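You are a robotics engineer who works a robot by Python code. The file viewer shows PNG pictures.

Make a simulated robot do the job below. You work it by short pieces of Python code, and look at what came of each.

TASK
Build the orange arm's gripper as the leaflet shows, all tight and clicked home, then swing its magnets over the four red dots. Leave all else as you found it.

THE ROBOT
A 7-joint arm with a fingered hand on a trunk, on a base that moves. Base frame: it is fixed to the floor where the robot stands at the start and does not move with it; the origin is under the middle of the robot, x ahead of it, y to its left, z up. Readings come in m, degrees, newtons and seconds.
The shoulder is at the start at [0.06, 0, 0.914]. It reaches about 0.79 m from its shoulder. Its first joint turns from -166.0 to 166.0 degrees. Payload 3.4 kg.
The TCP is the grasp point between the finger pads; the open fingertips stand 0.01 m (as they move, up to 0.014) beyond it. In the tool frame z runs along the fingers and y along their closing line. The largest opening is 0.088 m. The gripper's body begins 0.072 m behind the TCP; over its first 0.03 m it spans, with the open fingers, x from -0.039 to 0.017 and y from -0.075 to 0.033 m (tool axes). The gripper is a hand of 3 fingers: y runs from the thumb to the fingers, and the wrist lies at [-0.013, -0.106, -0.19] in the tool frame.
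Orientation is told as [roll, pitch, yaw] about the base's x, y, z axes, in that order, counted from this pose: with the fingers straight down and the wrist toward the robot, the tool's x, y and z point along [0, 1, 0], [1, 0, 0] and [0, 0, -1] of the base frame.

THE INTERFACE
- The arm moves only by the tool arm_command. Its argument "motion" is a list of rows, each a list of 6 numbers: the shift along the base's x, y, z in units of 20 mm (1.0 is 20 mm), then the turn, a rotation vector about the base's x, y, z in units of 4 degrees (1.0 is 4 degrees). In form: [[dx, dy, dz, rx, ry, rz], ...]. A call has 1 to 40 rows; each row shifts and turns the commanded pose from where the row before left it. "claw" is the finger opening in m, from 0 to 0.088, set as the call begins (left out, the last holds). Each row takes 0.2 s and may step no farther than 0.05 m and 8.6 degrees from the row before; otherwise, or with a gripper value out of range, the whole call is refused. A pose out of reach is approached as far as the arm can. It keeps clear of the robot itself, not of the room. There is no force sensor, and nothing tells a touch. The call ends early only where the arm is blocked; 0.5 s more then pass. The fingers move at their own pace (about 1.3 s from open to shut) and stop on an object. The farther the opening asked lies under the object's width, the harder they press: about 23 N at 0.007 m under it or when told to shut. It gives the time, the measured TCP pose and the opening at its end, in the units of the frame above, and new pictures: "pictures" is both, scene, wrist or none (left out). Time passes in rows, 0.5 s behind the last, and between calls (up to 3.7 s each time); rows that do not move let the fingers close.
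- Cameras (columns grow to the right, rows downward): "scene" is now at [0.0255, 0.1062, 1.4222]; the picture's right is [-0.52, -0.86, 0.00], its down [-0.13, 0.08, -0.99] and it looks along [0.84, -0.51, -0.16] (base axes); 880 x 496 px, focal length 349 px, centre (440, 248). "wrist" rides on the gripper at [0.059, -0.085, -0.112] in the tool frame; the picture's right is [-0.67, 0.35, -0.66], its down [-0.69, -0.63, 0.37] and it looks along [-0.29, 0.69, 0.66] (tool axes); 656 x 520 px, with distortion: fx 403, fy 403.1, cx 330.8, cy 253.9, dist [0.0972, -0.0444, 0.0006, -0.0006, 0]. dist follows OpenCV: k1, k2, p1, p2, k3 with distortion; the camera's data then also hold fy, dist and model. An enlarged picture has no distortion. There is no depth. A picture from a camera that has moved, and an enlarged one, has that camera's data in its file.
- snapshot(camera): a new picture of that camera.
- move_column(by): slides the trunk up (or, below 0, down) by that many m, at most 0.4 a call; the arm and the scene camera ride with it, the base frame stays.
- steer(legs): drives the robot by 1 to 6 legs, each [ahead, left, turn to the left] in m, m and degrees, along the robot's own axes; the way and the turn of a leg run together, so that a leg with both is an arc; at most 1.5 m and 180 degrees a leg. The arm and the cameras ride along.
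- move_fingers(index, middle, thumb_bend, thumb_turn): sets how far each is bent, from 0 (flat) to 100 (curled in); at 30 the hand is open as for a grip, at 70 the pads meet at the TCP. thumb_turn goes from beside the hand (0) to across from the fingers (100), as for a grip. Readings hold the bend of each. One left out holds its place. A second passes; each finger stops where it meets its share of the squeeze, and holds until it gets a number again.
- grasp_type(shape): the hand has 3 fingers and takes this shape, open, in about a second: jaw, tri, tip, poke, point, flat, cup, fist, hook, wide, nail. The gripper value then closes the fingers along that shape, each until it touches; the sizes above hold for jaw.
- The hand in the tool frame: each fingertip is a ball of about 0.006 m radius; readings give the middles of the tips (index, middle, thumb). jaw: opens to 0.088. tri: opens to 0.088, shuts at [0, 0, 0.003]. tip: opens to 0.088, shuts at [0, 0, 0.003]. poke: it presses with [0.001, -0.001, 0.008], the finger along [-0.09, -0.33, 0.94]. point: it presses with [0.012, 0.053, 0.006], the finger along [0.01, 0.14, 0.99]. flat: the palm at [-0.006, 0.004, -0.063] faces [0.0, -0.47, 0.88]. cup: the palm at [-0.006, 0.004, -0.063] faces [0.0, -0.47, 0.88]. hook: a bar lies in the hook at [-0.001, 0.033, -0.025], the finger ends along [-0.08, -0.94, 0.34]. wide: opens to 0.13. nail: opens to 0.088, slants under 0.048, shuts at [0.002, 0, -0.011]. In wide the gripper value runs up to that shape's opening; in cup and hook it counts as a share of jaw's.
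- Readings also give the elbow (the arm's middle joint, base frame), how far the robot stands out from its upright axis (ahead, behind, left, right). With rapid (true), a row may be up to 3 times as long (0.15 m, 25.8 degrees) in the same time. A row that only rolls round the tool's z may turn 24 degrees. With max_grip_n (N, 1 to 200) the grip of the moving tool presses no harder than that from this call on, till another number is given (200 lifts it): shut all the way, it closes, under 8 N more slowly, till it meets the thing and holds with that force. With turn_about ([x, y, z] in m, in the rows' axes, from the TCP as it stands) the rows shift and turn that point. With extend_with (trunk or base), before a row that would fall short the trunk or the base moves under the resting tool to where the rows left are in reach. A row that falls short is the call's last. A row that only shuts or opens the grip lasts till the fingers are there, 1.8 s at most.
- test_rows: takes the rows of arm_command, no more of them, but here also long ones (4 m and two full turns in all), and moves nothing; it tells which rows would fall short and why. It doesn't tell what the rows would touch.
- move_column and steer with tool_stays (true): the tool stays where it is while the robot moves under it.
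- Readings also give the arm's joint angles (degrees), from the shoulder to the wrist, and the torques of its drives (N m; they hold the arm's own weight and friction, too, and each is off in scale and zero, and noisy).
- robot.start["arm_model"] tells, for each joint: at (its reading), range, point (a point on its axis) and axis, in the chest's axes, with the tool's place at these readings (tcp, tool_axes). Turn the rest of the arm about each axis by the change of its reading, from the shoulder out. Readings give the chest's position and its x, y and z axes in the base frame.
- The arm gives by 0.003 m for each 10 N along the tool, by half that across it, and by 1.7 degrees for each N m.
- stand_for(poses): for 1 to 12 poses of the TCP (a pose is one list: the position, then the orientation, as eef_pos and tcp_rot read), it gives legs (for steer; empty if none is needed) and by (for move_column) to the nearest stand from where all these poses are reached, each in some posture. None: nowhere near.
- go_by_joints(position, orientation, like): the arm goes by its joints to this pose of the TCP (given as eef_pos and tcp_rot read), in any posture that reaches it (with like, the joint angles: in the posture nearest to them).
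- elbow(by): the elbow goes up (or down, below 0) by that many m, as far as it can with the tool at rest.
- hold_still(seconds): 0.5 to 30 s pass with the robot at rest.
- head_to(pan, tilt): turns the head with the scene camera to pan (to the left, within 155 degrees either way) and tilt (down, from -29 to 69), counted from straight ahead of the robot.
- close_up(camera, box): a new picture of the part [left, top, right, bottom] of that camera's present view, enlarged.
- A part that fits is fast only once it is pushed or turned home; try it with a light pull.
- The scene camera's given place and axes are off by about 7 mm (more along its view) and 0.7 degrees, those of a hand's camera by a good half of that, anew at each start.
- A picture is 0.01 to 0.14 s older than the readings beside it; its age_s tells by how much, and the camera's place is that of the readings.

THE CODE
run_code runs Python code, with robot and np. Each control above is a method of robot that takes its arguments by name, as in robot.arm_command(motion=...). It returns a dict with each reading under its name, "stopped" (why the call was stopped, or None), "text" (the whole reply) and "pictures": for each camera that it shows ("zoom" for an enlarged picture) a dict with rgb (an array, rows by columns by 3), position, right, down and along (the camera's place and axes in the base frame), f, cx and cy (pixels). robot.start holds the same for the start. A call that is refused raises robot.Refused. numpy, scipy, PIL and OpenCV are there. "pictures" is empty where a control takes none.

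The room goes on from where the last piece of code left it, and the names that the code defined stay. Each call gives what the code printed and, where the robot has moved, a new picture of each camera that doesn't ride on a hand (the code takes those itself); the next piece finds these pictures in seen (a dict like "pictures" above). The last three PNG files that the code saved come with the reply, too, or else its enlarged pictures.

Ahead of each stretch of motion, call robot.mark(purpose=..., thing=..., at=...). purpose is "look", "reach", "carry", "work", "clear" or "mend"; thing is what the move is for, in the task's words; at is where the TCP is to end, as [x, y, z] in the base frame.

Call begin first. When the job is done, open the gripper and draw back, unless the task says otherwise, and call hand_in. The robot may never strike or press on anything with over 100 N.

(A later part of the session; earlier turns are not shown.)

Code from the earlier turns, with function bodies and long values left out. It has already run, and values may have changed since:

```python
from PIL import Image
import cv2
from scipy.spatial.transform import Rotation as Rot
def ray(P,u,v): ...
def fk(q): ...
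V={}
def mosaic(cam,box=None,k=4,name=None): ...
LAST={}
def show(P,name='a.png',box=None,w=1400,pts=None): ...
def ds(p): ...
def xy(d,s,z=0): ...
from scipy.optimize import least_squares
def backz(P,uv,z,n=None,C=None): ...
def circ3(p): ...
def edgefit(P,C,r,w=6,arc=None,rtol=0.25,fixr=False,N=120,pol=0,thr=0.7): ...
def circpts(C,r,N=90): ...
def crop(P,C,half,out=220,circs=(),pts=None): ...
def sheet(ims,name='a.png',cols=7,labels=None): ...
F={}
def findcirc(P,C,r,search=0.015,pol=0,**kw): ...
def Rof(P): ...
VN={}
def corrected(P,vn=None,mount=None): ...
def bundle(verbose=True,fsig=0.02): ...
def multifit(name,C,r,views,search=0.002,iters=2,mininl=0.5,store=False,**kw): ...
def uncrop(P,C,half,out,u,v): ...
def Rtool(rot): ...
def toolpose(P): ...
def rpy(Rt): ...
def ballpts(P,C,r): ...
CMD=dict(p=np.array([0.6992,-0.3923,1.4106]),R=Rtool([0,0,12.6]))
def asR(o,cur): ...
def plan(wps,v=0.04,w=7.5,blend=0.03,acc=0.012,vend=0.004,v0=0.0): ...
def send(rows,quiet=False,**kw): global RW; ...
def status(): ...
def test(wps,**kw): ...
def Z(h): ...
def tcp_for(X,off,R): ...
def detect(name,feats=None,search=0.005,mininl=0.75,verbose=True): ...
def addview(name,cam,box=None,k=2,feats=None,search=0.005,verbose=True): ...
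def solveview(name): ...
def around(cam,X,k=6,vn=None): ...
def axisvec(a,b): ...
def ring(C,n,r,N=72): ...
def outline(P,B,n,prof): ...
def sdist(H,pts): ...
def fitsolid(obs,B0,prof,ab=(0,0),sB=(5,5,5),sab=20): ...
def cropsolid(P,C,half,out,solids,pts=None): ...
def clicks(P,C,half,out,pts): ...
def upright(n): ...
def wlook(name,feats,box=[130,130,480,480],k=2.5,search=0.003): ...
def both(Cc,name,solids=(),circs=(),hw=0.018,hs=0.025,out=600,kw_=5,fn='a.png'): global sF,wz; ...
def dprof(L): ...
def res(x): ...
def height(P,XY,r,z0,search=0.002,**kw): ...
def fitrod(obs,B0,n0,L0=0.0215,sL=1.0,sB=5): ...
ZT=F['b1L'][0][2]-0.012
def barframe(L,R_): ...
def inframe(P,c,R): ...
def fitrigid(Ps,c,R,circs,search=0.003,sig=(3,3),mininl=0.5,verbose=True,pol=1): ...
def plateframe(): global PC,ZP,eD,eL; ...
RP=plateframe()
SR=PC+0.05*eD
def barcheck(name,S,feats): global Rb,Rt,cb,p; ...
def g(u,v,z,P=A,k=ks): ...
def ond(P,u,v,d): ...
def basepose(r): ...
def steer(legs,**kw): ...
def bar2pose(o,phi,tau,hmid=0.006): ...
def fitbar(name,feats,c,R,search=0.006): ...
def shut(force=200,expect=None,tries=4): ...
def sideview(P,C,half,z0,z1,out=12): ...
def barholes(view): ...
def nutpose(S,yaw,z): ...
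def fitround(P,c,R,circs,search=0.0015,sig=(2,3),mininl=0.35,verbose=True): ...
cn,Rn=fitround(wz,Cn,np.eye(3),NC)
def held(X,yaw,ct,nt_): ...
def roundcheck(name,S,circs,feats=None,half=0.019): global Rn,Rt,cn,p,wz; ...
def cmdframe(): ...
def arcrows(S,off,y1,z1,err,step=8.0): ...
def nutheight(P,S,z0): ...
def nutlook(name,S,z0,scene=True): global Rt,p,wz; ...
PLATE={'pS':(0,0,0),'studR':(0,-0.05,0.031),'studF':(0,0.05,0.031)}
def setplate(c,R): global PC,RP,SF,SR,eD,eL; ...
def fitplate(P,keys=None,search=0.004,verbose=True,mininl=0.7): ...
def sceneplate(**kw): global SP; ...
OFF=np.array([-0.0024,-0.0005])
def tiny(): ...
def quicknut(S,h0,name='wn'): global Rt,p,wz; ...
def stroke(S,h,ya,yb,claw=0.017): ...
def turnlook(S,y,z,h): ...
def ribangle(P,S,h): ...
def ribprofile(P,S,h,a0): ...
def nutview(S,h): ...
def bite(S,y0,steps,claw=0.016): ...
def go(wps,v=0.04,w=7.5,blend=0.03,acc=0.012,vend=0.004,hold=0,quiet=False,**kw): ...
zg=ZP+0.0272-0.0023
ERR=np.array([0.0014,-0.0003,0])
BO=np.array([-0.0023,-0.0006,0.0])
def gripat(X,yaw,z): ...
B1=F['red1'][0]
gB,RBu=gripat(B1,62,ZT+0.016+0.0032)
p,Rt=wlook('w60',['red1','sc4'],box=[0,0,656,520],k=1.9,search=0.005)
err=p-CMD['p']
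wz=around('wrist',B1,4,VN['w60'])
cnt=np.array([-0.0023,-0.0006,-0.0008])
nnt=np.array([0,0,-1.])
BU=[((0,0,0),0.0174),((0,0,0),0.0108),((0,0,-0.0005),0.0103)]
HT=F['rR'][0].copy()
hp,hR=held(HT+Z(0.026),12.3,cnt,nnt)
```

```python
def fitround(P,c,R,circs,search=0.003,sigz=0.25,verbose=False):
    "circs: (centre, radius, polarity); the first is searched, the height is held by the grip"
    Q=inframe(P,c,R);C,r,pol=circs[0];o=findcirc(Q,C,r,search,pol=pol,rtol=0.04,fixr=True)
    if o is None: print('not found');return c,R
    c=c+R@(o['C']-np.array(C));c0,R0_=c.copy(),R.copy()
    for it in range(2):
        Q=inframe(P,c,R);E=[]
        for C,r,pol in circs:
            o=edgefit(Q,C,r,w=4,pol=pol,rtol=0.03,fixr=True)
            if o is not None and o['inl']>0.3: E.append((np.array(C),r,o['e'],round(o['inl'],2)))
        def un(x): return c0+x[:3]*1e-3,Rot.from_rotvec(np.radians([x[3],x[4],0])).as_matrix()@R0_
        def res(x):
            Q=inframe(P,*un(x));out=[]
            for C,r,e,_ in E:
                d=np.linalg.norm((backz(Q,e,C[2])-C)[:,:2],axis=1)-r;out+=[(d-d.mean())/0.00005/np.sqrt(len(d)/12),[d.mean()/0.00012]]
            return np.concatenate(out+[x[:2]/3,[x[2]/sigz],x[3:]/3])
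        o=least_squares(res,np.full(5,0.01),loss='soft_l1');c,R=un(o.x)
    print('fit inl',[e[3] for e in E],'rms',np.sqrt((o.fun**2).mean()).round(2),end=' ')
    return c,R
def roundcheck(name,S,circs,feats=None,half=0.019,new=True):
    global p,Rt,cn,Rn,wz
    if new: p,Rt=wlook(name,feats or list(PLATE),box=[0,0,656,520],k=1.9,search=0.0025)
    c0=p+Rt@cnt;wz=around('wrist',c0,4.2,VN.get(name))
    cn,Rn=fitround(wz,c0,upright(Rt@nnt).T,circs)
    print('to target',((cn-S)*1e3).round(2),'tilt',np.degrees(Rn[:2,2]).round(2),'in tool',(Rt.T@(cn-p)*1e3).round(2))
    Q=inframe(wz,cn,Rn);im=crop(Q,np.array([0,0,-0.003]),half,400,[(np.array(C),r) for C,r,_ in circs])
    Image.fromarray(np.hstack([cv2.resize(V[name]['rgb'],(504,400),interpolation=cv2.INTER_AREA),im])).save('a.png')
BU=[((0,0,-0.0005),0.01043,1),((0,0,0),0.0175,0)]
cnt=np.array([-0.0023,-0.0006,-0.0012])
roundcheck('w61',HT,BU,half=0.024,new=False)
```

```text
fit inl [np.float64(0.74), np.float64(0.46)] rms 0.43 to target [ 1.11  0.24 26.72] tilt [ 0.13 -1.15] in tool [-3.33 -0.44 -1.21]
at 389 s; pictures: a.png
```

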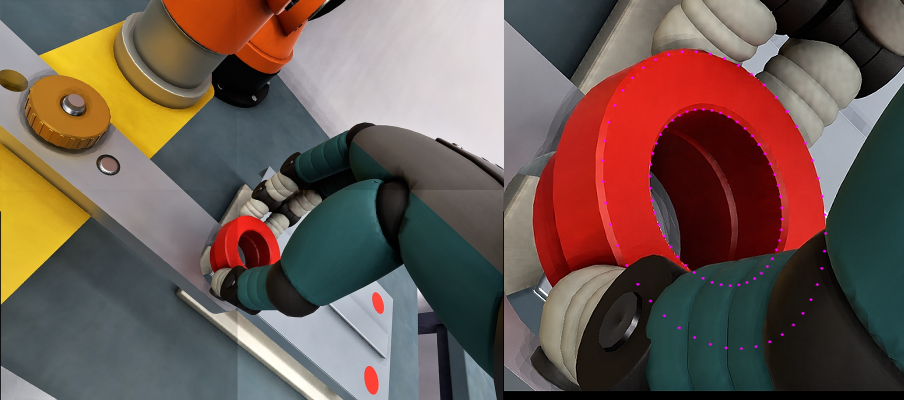

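```python
def insert(S,tops,v=0.004,**kw):
    global cnt,nnt
    cc,nc=cmdframe();R1=upright(Rn[:,2])@CMD['R'];cnt=Rt.T@(cn-p);nnt=Rt.T@Rn[:,2]
    return go([(S+Z(t)-R1@cc,R1) for t in tops],v=v,acc=0.002,w=2,vend=0.002,blend=0.001,**kw)
def topheight(name,S,h0,circ,feats=None,half=0.024,search=0.003):
    "height of the part's top on the hole's axis, from the hand camera"
    global p,Rt,wz
    p,Rt=wlook(name,feats or list(PLATE),box=[0,0,656,520],k=1.9,search=0.0025)
    wz=around('wrist',S+Z(h0),4.2,VN.get(name));C,r,pol=circ
    o=findcirc(wz,S+Z(h0+C[2]),r,search,pol=pol,rtol=0.04)
    if o is None: print('not found');h=None
    else:
        oo,d=ray(wz,*o['uv']);t=((S[:2]-oo[:2])@d[:2])/(d[:2]@d[:2]);X=oo+t*d;h=(X[2]-S[2]-C[2])
        print('top',round(h*1e3,2),'side',round(np.linalg.norm(X[:2]-S[:2])*1e3,2),'r',round(o['r']*1e3,2),'inl',round(o['inl'],2),'in tool',(Rt.T@(S+Z(h)-p)*1e3).round(1))
    im=crop(wz,S+Z(h0-0.003),half,400,[(S+Z(h0+C[2]),r)])
    Image.fromarray(np.hstack([cv2.resize(V[name]['rgb'],(504,400),interpolation=cv2.INTER_AREA),im])).save('a.png');return h
robot.mark(purpose='work',thing='red bush',at=list(HT+Z(0.007)))
insert(HT,[0.023,0.007])
topheight('w62',HT,0.008,BU[0])
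```

```text
t 390.4 cmd [ 0.811  -0.552   1.0171] [-1.2  0.1 12.3] | eef-cmd [3.2 1.4 3.3] cam-cmd [ 1.1 -0.5  5. ] [-0.24 -0.57  0.2 ] gap 0.0279 bend [59.0, 58.0, 56.0, 100.0]
   q [48.6, 32.4, -17.5, 81.2, 50.8, 57.8, -87.1] tq [1.82, -7.89, -1.26, -2.84, -0.44, -0.25, 0.11] trunk 0.023 tips [[5.0, 17.6, 3.2], [-10.4, 20.2, 2.7], [0.6, -20.8, 2.3]]
w62 noise [ 0.5   0.62 -0.61 -0.   -0.02 -0.01] res {'studR': 0.08, 'rl': 0.07}
w62 true-cmd [1.61 0.13 4.42] [-0.24 -0.58  0.18]
top 11.3 side 0.87 r 10.81 inl 0.67 in tool [-2.7  0.3 -1.4]
at 390 s; pictures: scene, a.png
```

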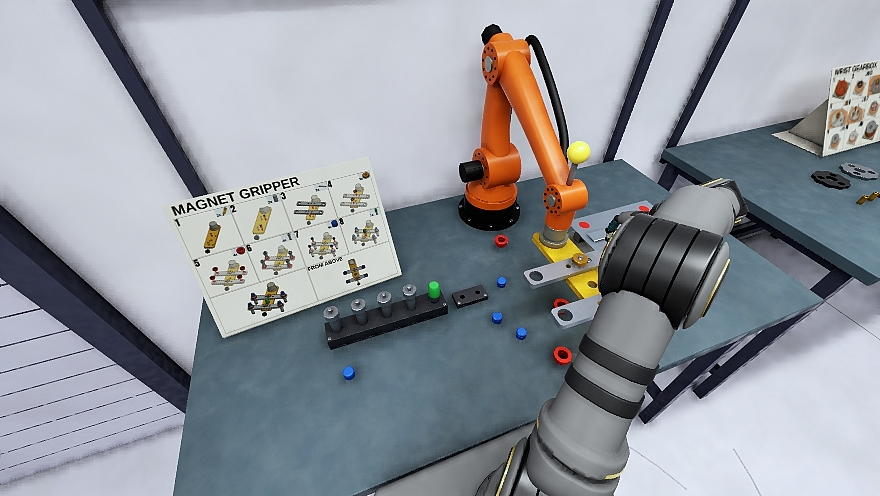

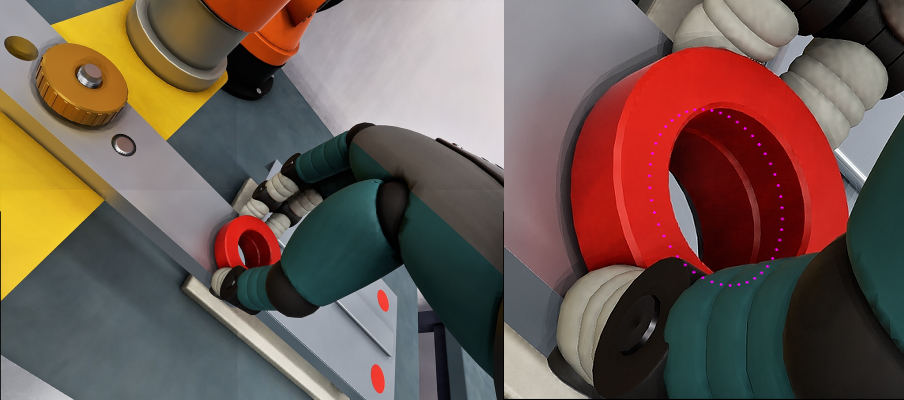

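```python
go([CMD['p']-Z(0.003)],v=0.002,acc=0.002,vend=0.001)
topheight('w63',HT,0.010,BU[0])
```

```text
t 391.1 cmd [ 0.811  -0.552   1.0141] [-1.2  0.1 12.3] | eef-cmd [3.5 1.2 6.1] cam-cmd [ 1.7 -0.2  6.9] [-0.26 -0.91  0.19] gap 0.0278 bend [59.0, 58.0, 57.0, 100.0]
   q [48.8, 32.4, -17.4, 81.4, 51.2, 57.5, -87.4] tq [1.53, -5.84, -1.45, -1.18, -0.93, -0.15, 0.06] trunk 0.023 tips [[5.0, 17.6, 3.2], [-8.2, 19.7, 3.5], [0.4, -20.7, 3.0]]
w63 noise [ 0.6   0.25 -0.2   0.   -0.02 -0.01] res {'studR': 0.04, 'rl': 0.04}
w63 true-cmd [2.34 0.   6.72] [-0.26 -0.92  0.17]
top 11.14 side 0.64 r 10.5 inl 0.7 in tool [-2.4 -0.4 -1.9]
at 391 s; pictures: scene, a.png
```

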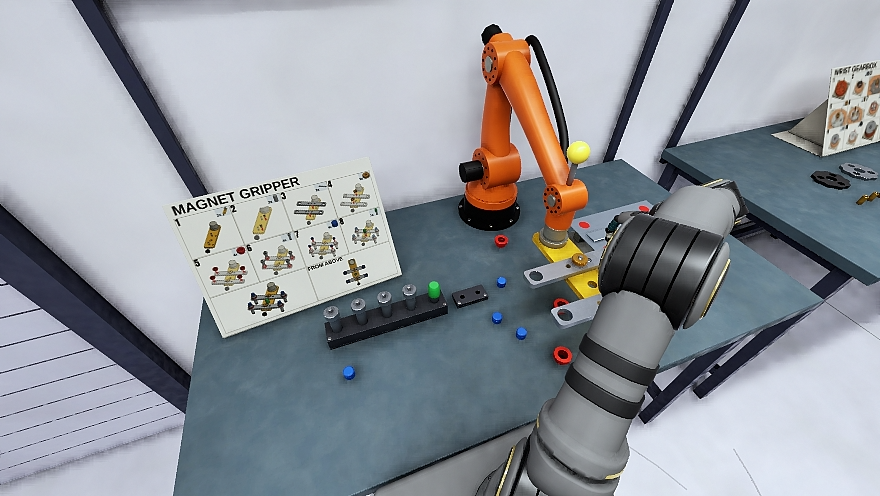

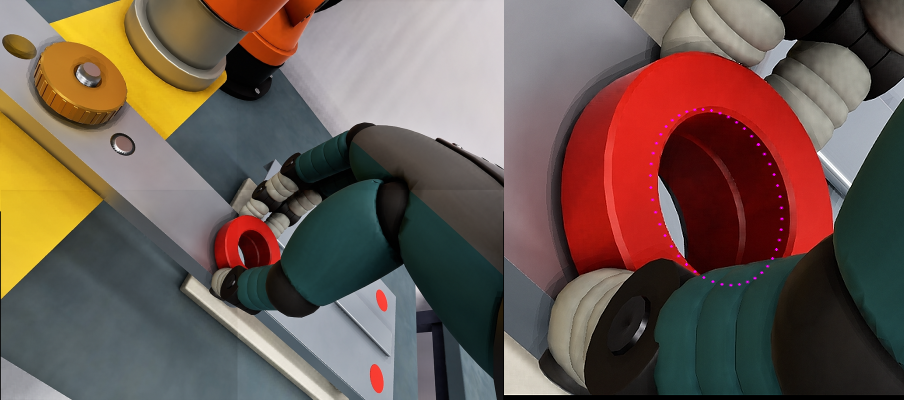

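```python
import inspect
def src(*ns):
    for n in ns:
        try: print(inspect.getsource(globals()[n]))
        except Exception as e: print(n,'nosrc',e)
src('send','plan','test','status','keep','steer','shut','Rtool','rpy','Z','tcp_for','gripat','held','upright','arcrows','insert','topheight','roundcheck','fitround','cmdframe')
```

```text
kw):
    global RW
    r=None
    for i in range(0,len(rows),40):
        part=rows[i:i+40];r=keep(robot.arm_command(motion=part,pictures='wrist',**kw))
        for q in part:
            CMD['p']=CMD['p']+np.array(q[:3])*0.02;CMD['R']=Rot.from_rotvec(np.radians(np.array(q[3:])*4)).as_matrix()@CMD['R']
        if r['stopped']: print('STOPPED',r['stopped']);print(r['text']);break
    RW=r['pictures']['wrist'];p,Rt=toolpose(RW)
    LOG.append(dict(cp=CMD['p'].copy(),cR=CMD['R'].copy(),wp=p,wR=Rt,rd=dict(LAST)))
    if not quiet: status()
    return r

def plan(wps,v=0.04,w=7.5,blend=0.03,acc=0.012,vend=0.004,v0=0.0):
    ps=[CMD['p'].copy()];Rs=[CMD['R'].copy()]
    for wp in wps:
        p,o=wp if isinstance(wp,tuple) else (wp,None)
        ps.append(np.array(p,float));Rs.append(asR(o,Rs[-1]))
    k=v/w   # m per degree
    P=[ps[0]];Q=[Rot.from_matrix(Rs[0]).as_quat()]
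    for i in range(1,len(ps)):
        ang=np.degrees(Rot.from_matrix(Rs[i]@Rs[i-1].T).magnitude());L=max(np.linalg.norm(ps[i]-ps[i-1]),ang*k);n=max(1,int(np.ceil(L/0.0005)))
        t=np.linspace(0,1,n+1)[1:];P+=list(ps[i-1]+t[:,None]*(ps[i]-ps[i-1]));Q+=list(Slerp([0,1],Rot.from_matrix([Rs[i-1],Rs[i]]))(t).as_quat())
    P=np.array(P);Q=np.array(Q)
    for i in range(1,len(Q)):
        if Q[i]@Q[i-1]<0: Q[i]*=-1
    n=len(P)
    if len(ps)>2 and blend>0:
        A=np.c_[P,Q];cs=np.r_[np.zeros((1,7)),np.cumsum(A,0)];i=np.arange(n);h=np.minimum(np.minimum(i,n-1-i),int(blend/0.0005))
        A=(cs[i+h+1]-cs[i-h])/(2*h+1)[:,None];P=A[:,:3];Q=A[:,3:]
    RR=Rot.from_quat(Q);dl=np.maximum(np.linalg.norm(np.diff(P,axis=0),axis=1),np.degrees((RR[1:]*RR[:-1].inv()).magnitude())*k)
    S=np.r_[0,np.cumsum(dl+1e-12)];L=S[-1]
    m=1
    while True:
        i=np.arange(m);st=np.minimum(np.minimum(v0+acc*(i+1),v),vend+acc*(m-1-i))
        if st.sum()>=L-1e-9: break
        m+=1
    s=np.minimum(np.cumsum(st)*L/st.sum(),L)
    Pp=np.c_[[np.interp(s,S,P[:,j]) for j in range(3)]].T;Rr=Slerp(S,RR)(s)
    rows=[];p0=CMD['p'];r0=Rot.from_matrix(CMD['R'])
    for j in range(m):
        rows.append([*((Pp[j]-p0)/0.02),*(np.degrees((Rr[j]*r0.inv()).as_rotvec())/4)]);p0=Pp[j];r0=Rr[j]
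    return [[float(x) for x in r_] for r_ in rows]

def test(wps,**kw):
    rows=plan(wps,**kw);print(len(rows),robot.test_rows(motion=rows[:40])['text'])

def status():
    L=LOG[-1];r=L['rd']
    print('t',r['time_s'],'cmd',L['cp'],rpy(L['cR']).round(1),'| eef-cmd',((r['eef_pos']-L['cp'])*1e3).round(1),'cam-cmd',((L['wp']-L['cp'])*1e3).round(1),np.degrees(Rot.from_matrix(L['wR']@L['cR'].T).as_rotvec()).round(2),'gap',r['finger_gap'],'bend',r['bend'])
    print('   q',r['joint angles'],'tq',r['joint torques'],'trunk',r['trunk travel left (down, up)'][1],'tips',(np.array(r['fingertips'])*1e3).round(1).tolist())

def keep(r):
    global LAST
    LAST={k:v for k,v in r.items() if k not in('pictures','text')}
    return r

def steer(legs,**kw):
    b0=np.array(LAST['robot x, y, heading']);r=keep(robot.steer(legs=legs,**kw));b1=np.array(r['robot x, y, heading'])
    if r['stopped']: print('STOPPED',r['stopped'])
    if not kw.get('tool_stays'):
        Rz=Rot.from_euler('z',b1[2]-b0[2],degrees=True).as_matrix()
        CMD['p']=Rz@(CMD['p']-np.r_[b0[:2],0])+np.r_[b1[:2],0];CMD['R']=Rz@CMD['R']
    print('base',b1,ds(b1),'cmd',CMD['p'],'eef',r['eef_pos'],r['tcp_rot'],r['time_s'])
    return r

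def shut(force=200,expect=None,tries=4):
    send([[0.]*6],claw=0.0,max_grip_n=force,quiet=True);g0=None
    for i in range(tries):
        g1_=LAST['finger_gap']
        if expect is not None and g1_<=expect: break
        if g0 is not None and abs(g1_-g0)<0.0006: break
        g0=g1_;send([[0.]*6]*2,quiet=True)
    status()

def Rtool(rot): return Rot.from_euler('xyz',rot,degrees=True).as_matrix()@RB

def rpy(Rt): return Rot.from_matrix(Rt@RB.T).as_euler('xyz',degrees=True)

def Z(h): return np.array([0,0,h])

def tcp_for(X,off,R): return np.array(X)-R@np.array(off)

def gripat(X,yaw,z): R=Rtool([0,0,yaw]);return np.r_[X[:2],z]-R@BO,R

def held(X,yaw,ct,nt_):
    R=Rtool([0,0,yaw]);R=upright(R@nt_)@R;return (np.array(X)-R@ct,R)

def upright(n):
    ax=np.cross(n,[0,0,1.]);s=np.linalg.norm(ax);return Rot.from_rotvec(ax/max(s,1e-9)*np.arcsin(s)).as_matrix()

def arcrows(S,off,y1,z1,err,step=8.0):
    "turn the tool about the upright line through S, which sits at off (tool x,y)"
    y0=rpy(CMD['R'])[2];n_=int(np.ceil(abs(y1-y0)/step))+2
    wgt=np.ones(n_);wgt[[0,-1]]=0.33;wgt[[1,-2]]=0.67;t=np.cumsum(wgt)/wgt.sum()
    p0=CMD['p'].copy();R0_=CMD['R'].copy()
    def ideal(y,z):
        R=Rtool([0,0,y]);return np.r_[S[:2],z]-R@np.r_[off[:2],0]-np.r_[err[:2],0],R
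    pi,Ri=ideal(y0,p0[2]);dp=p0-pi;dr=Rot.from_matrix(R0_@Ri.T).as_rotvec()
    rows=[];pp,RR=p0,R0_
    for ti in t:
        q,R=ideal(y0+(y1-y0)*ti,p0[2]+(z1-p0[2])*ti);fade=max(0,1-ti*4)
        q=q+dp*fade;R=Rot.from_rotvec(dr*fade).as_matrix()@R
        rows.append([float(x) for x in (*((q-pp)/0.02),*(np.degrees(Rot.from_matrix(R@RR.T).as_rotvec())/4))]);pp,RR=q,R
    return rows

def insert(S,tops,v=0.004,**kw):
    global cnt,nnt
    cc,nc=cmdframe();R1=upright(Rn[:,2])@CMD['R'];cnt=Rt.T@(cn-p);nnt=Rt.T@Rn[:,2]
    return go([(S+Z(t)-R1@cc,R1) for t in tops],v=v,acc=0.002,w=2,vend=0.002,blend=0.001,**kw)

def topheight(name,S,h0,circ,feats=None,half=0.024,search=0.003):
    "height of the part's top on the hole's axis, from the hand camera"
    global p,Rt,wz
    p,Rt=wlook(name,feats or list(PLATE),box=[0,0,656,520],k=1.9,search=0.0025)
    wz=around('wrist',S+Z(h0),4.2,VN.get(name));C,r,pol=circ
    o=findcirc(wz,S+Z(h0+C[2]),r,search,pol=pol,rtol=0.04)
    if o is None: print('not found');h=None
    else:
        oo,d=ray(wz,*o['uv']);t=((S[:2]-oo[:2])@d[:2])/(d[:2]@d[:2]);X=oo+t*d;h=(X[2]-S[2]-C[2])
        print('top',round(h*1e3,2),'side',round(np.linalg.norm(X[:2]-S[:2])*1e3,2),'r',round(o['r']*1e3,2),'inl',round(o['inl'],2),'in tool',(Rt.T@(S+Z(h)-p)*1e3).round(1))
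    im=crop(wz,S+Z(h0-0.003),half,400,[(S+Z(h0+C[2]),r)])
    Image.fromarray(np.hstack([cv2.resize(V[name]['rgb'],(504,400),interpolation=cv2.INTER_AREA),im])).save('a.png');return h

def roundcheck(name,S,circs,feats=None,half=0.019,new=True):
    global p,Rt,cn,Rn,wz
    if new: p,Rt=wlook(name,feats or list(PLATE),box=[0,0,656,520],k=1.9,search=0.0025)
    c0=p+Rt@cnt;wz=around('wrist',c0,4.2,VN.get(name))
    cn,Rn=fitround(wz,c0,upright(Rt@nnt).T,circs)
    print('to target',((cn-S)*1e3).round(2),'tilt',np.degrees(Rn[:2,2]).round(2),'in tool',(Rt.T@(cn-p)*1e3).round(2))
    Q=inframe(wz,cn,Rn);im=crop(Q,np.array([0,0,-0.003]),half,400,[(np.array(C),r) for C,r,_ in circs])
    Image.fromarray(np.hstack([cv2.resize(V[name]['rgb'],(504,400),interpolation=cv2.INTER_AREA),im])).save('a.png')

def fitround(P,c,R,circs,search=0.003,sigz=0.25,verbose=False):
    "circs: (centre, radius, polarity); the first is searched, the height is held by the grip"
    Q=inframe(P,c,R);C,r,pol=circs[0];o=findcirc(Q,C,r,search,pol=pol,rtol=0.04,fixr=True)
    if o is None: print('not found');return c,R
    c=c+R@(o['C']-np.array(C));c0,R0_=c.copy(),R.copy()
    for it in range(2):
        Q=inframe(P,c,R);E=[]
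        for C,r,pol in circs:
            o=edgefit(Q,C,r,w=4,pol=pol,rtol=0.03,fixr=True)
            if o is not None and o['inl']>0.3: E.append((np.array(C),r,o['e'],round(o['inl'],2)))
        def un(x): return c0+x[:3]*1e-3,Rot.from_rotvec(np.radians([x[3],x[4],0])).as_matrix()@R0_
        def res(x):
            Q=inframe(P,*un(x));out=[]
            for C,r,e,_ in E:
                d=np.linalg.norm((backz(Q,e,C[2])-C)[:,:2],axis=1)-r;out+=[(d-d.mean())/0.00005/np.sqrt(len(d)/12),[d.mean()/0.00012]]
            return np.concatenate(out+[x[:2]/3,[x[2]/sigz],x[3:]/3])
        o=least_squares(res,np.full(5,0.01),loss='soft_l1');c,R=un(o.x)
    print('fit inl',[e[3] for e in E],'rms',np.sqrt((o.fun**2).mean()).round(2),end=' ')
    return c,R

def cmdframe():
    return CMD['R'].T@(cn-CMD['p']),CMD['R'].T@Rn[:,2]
at 391 s; pictures: none, as the robot has not moved
```

```python
s=robot.snapshot(camera='scene')['pictures']['scene']; show(s['rgb'],'s.png',w=1500)
w=robot.snapshot(camera='wrist')['pictures']['wrist']; show(w['rgb'],'w.png',w=1000)
wz=around('wrist',HT+Z(0.005),4.2,VN.get('w63'))
Image.fromarray(crop(wz,HT+Z(0.005),0.035,900)).save('a.png')
print(LAST)
print([k for k in V])
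import os; print(os.getcwd(), os.listdir('.'))
```

```text
{'stopped': None, 'time_s': 391.1, 'eef_pos': [0.8145, -0.5508, 1.0202], 'tcp_rot': [-1.5, -0.7, 12.4], 'finger_gap': 0.0278, 'shape': 'jaw', 'bend': [59.0, 58.0, 57.0, 100.0], 'fingertips': [[0.005, 0.0176, 0.0032], [-0.0082, 0.0197, 0.0035], [0.0004, -0.0207, 0.003]], 'joint angles': [48.8, 32.4, -17.4, 81.4, 51.2, 57.5, -87.4], 'joint torques': [1.53, -5.84, -1.45, -1.18, -0.93, -0.15, 0.06], 'elbow': [0.5322, -0.3395, 1.2949], "joints allow a turn about the tool's z of": [160.0, -50.0], 'trunk travel left (down, up)': [-0.567, 0.023], 'robot x, y, heading': [0.3414, -0.2475, 12.5], 'stands out': [0.442, 0.274, 0.278, 0.447], 'chest position': [0.3434, -0.2464, 1.0938], 'chest axes': [[0.9758, 0.2185, 0.0009], [-0.2185, 0.9758, -0.0005], [-0.001, 0.0003, 1.0]], 'head pan, tilt': [-20.0, 44.0]}
['s0', 'w0', 's1', 'w1', 's2', 'w2', 'w3', 's3', 'w4', 'w5', 'w6', 's6', 's6b', 'w7', 'w8', 'w8z', 's8', 'w9', 'w10', 'w11', 'w12', 'w13', 'w14', 'w15', 'w16', 'w17', 'w18', 's18', 'w19', 'w20', 'w21', 'w22', 's22', 'w23', 'w24', 'w25', 'w26', 'w27', 'w28', 'w29', 'w30', 'w31', 'w32', 'w33', 'w34', 'w35', 'w36', 'w37', 's38', 'w38', 'w39', 's40', 'w41', 'w42', 'w43', 'w44', 'w45', 'w46', 'w47', 'wn', 'w50', 'w51', 'w52', 'w53', 'sp', 'w60', 'w61', 'w62', 'w63']
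/workdir/runs/start0 ['now.json', '.link', '.new', 'a.png', '.mark', 'c.png', 's.png', 'w.png', '.shown', 'printed.txt', 'pics', 'b.png']
at 391 s; pictures: s.png, w.png, a.png
```

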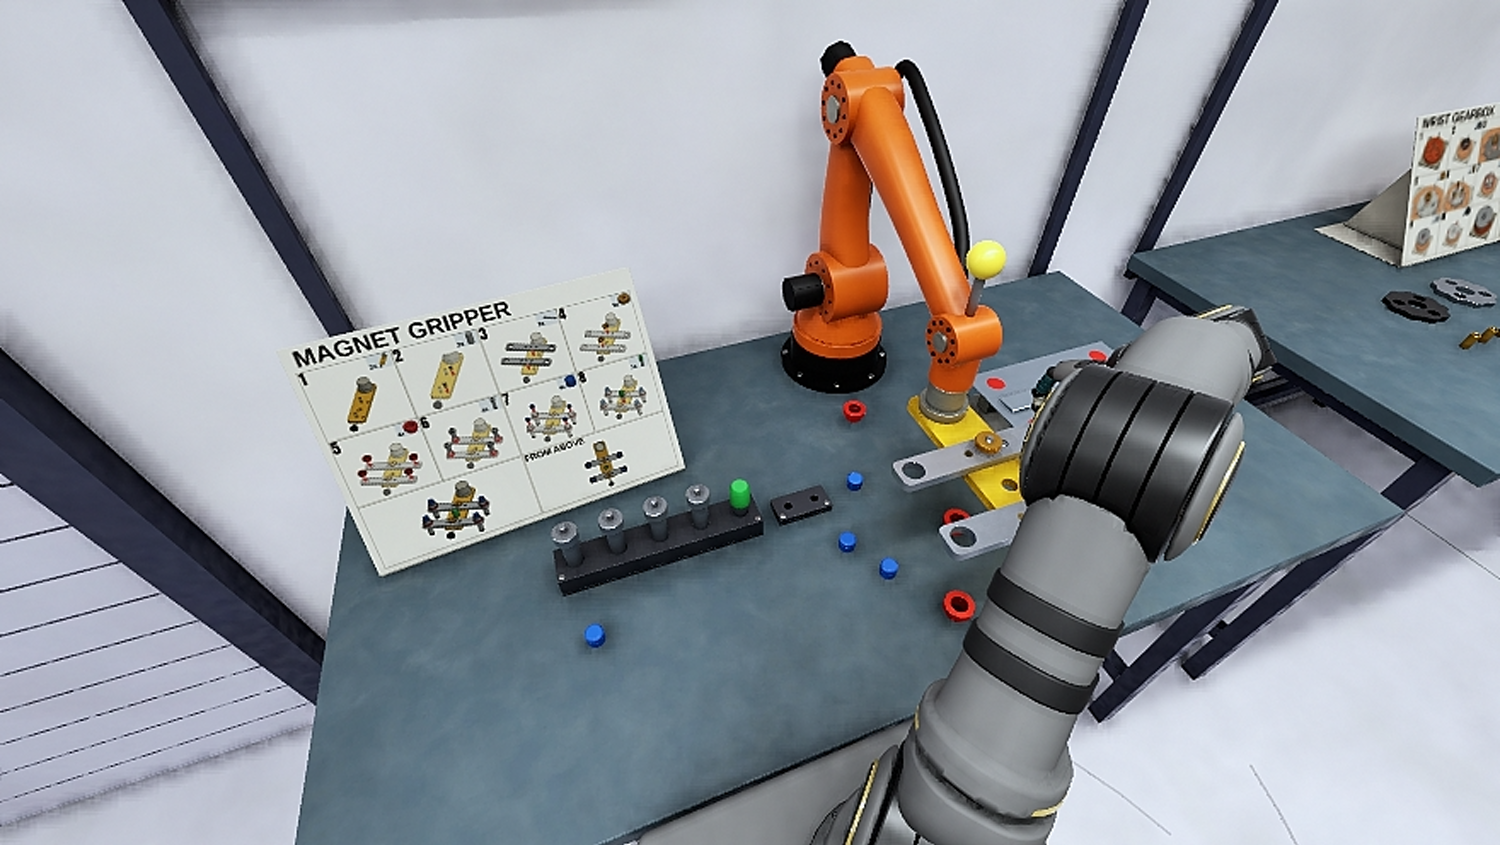

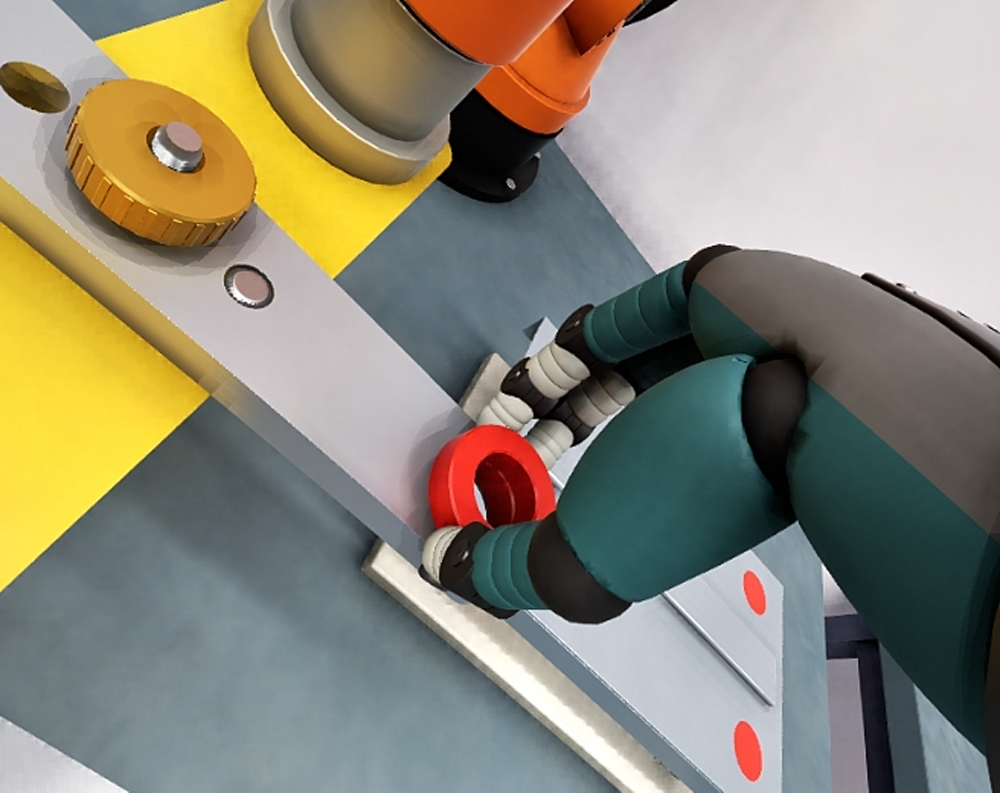

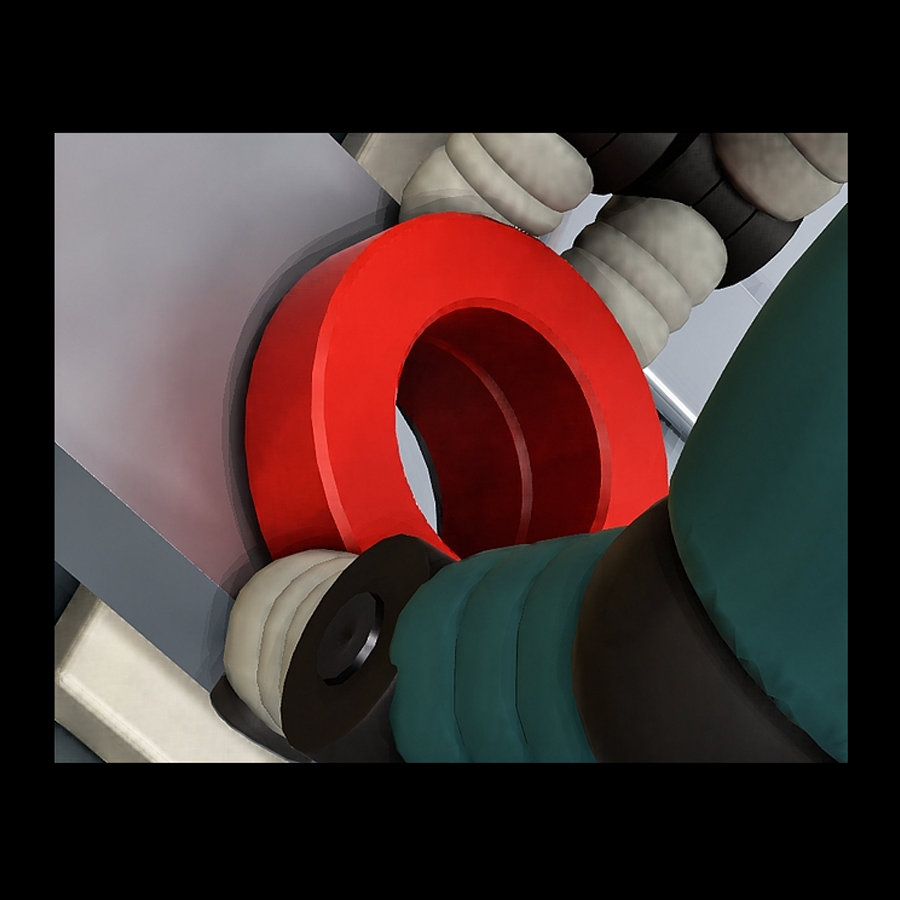

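```python
Lf=mosaic('scene',[160,150,410,340],6)
show(Lf,'a.png',w=1600)
Lf2=mosaic('scene',[310,265,500,385],6)
show(Lf2,'b.png',w=1400)
```

```text
at 391 s; pictures: a.png, b.png
```

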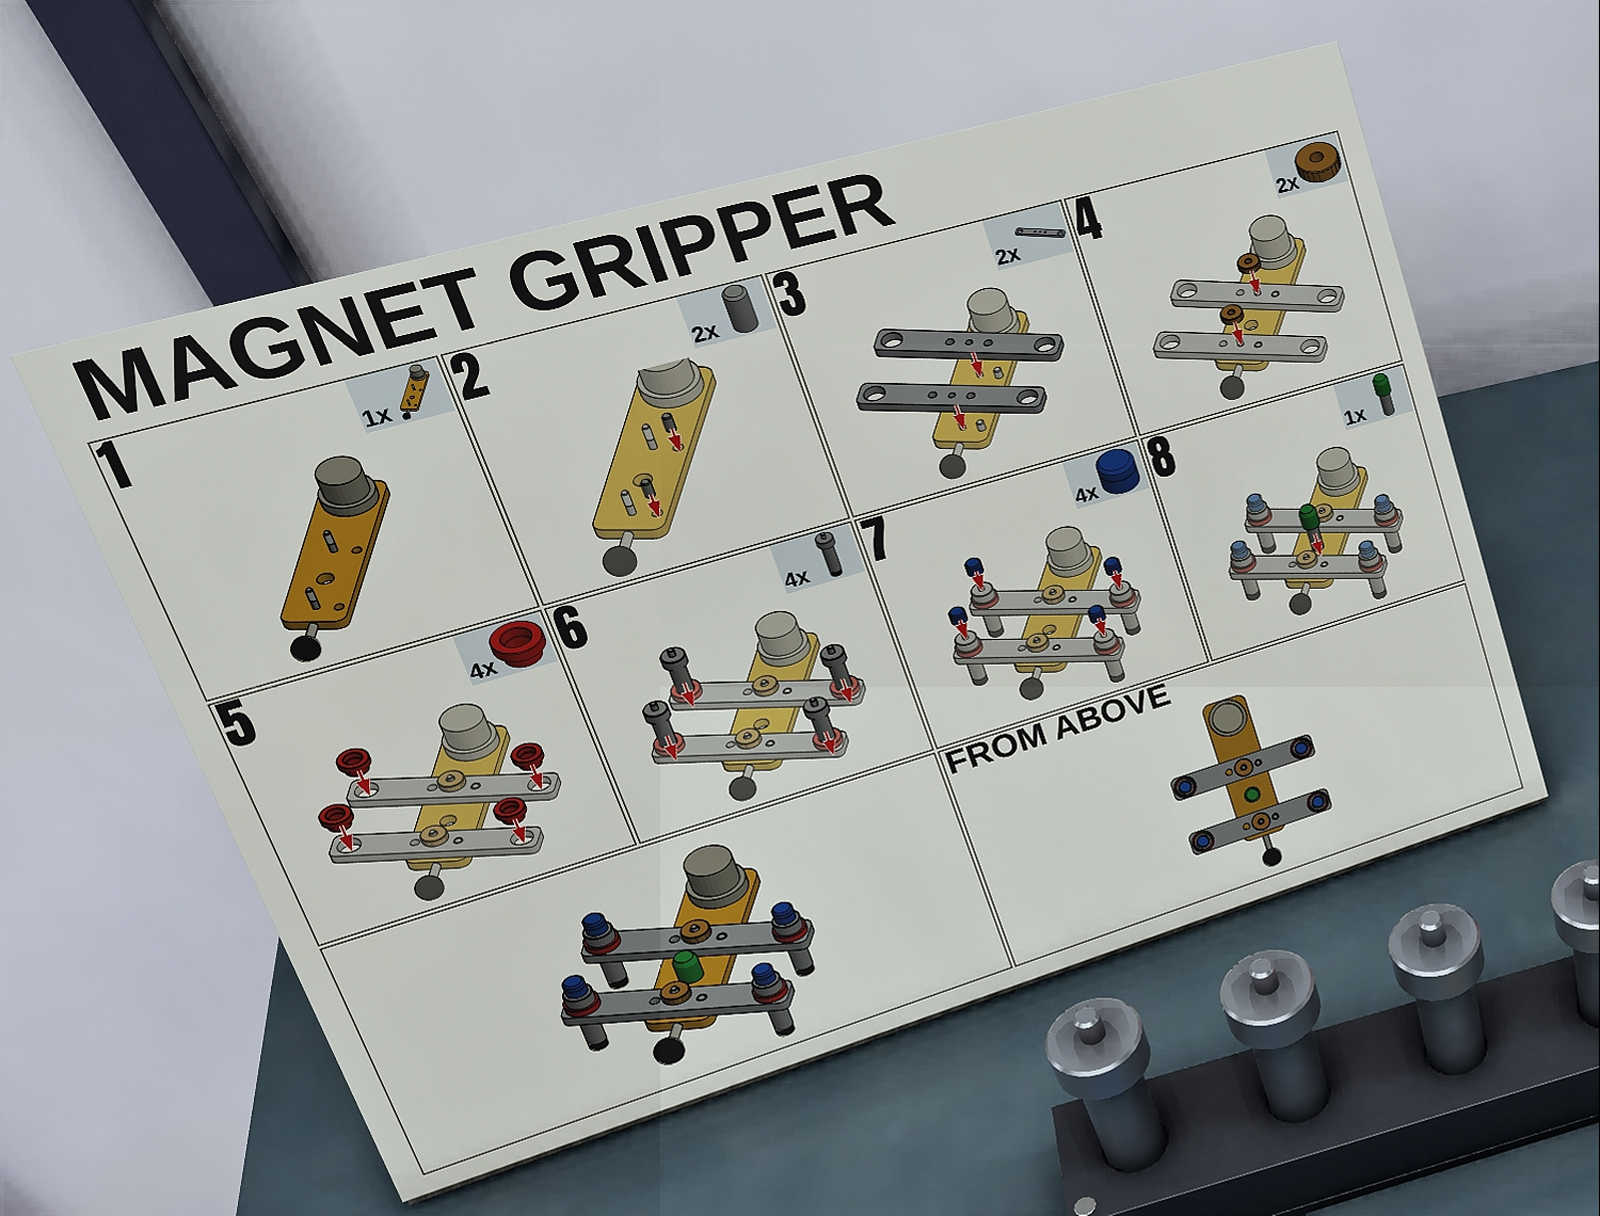

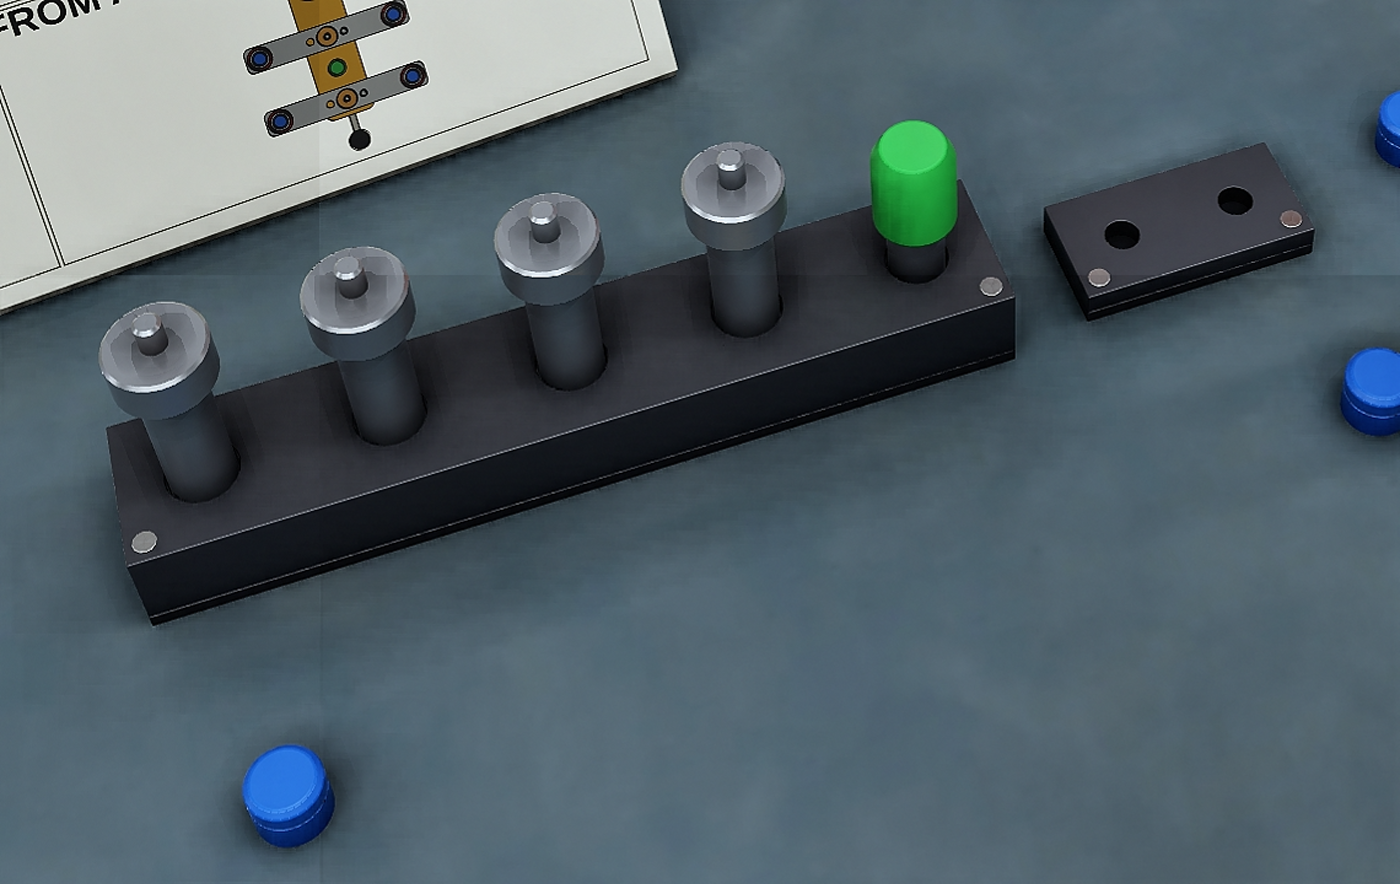

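```python
robot.mark(purpose='work',thing='first red bush',at=[float(x) for x in CMD['p']+Z(0.018)])
go([CMD['p']+Z(0.0068)],v=0.004,acc=0.004,vend=0.003,quiet=True)
send([[0.]*6,[0,0,0.15,0,0,0],[0,0,0.25,0,0,0],[0,0,0.15,0,0,0]],claw=0.038)
h=topheight('w64',HT,0.009,BU[0])
```

```text
t 394.1 cmd [ 0.811  -0.552   1.0319] [-1.2  0.1 12.3] | eef-cmd [ 1.7  1.7 -0.6] cam-cmd [1.3 1.  0.3] [-0.19 -0.33  0.15] gap 0.0376 bend [52.0, 53.0, 53.0, 100.0]
   q [48.4, 31.6, -17.9, 80.2, 49.7, 59.2, -85.4] tq [1.1, -10.21, -1.05, -5.58, 0.35, -0.03, 0.22] trunk 0.023 tips [[4.9, 24.7, 3.7], [-9.1, 25.0, 2.9], [-0.8, -26.1, 2.9]]
w64 noise [ 0.1  -0.61  0.33  0.   -0.   -0.  ] res {'studR': 0.04, 'rl': 0.03}
w64 true-cmd [1.39 0.43 0.59] [-0.19 -0.33  0.14]
top 8.39 side 0.56 r 10.37 inl 0.68 in tool [-2.7  0.4 12.5]
at 394 s; pictures: scene, a.png
```

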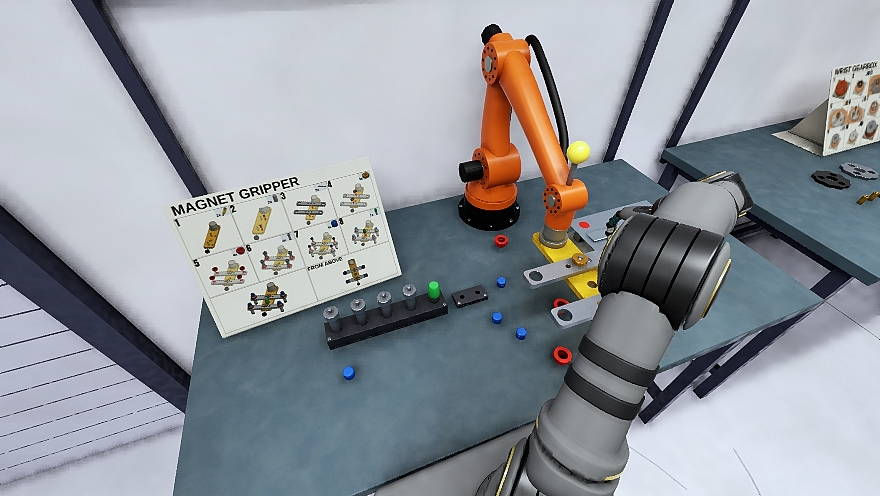

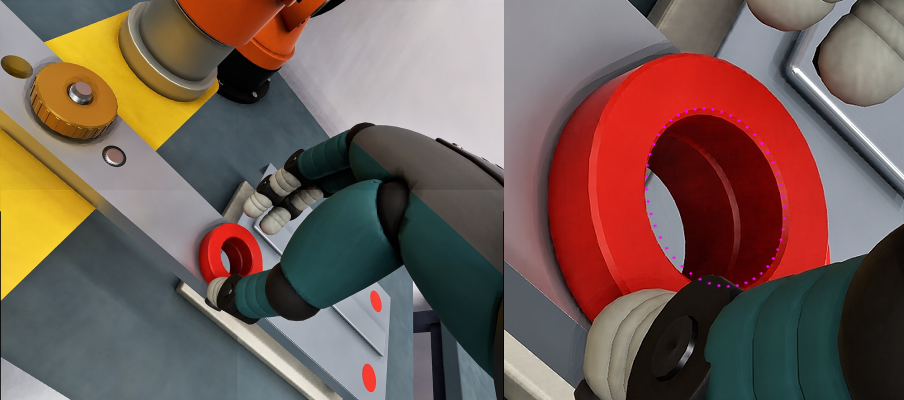

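```python
robot.mark(purpose='work',thing='first red bush',at=[float(x) for x in HT+Z(0.017)])
send([[0.]*6]*2,claw=0.015,quiet=True)
p0=CMD['p'].copy()
go([np.r_[p0[:2],1.0205]],v=0.004,acc=0.004,vend=0.003,hold=1)
h=topheight('w65',HT,0.008,BU[0])
```

```text
t 396.7 cmd [ 0.811  -0.552   1.0205] [-1.2  0.1 12.3] | eef-cmd [ 0.9 -0.2  9.8] cam-cmd [ 0.9  0.7 10.3] [-0.4  -0.61  0.07] gap 0.0164 bend [63.0, 63.0, 63.0, 100.0]
   q [48.5, 32.0, -17.8, 80.2, 49.9, 58.8, -85.7] tq [0.66, 0.19, -0.51, 1.42, -1.54, -0.01, 0.0] trunk 0.023 tips [[5.2, 12.8, 2.8], [-9.0, 14.5, 3.8], [-0.4, -14.0, 2.6]]
w65 noise [ 0.22 -0.63  0.31  0.   -0.   -0.01] res {'studR': 0.03, 'rl': 0.03}
w65 true-cmd [ 1.1   0.08 10.57] [-0.39 -0.62  0.06]
top 8.66 side 0.62 r 10.51 inl 0.5 in tool [-2.4  0.7 10.9]
at 397 s; pictures: scene, a.png
```

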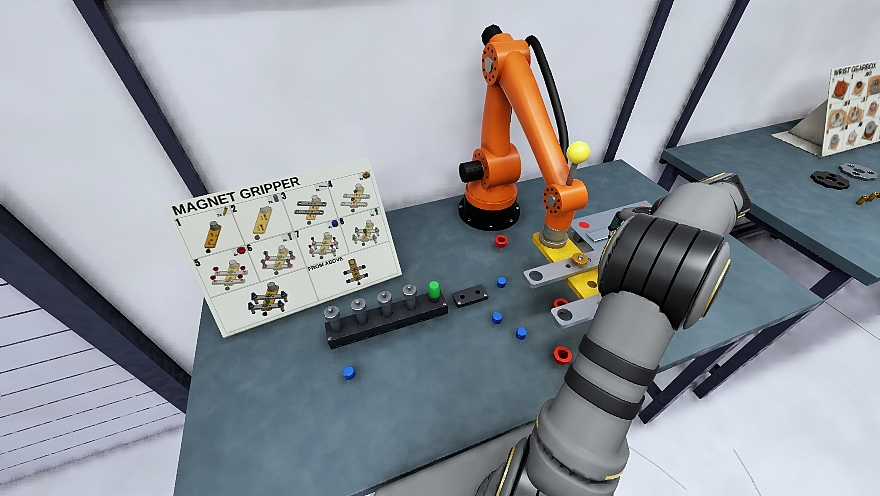

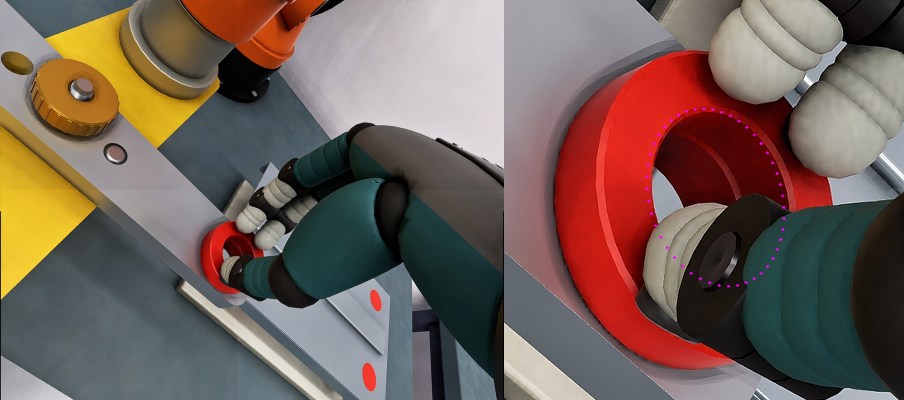

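```python
robot.mark(purpose='work',thing='first red bush (light pull)',at=[float(x) for x in HT+Z(0.0125)])
go([np.r_[p0[:2],1.0312]],v=0.006,acc=0.006,vend=0.004,quiet=True)
send([[0.]*6]*2,claw=0.040,quiet=True)
go([np.r_[p0[:2],1.0212]],v=0.005,acc=0.004,vend=0.003,quiet=True)
h=topheight('w66',HT,0.008,BU[0])
send([[0.]*6]*2,claw=0.025,max_grip_n=10)
h=topheight('w67',HT,0.008,BU[0])
```

```text
w66 noise [ 1.23 -1.23 -0.07 -0.02 -0.03 -0.04] res {'studR': 0.02, 'rl': 0.02}
w66 true-cmd [ 1.46 -0.15  1.29] [-0.21 -0.4   0.14]
top 9.43 side 0.47 r 10.53 inl 0.83 in tool [-2.4  0.4  1.5]
t 401.8 cmd [ 0.811  -0.552   1.0212] [-1.2  0.1 12.3] | eef-cmd [1.7 0.3 0.3] cam-cmd [0.  1.4 1.5] [-0.18 -0.38  0.17] gap 0.0256 bend [59.0, 58.0, 58.0, 100.0]
   q [48.7, 32.2, -17.4, 81.1, 50.2, 58.1, -86.5] tq [1.03, -10.76, -1.16, -5.42, 0.25, -0.16, 0.18] trunk 0.023 tips [[5.1, 18.2, 3.1], [-9.5, 19.4, 2.9], [-0.6, -19.2, 1.9]]
w67 noise [ 1.2  -1.24  0.08 -0.02 -0.03 -0.04] res {'studR': 0.02, 'rl': 0.02}
w67 true-cmd [1.24 0.08 1.64] [-0.2  -0.41  0.14]
top 9.07 side 1.08 r 10.5 inl 0.56 in tool [-2.6  0.6  2.2]
at 402 s; pictures: scene, a.png
```

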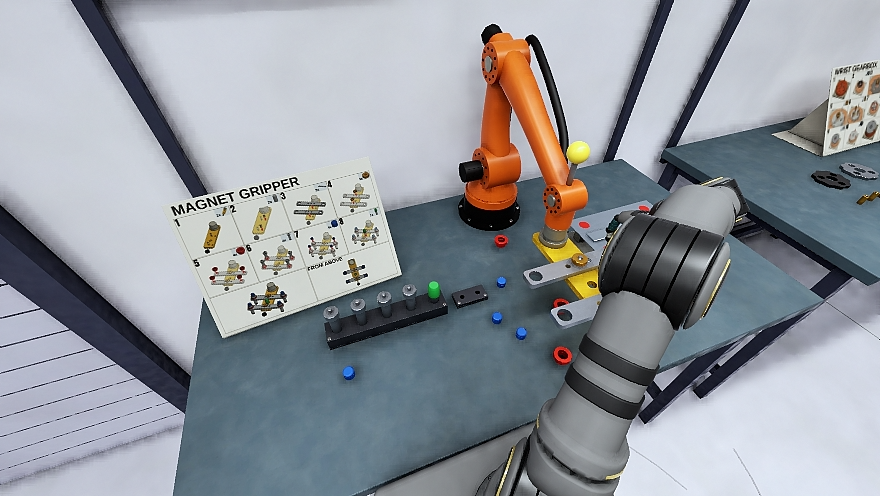

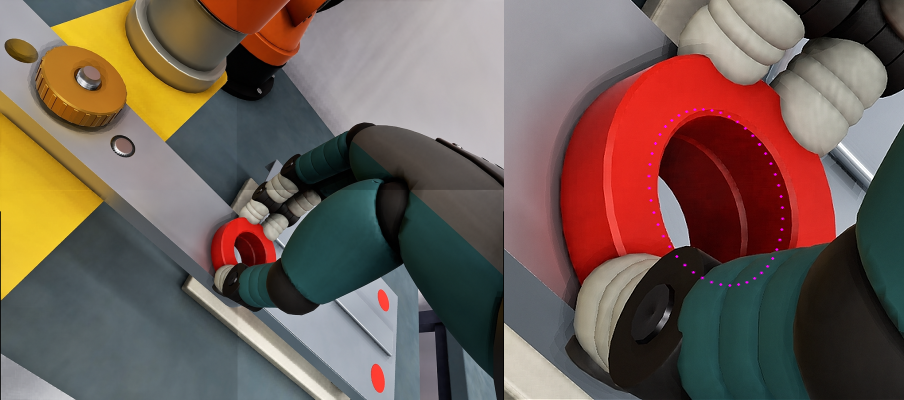

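```python
sceneplate(search=0.004)
HT=F['rR'][0].copy();print(HT)
h=topheight('w68',HT,0.008,BU[0])
show(SP,'b.png',w=1100)
```

```text
plate moved [-0.16  0.54 -0.09] total [ 0.1 -0.6] 0.06 {'pS': 0.08, 'studR': 0.09, 'rL': 0.01, 'rl': 0.02, 'fL': 0.01}
[ 0.8131 -0.554   1.0116]
w68 noise [ 1.1  -0.78  0.03 -0.01 -0.03 -0.03] res {'studR': 0.03, 'rl': 0.03}
w68 true-cmd [1.14 0.57 1.59] [-0.18 -0.41  0.14]
top 9.17 side 0.93 r 10.49 inl 0.54 in tool [-2.6  0.4  2.1]
at 402 s; pictures: a.png, b.png
```

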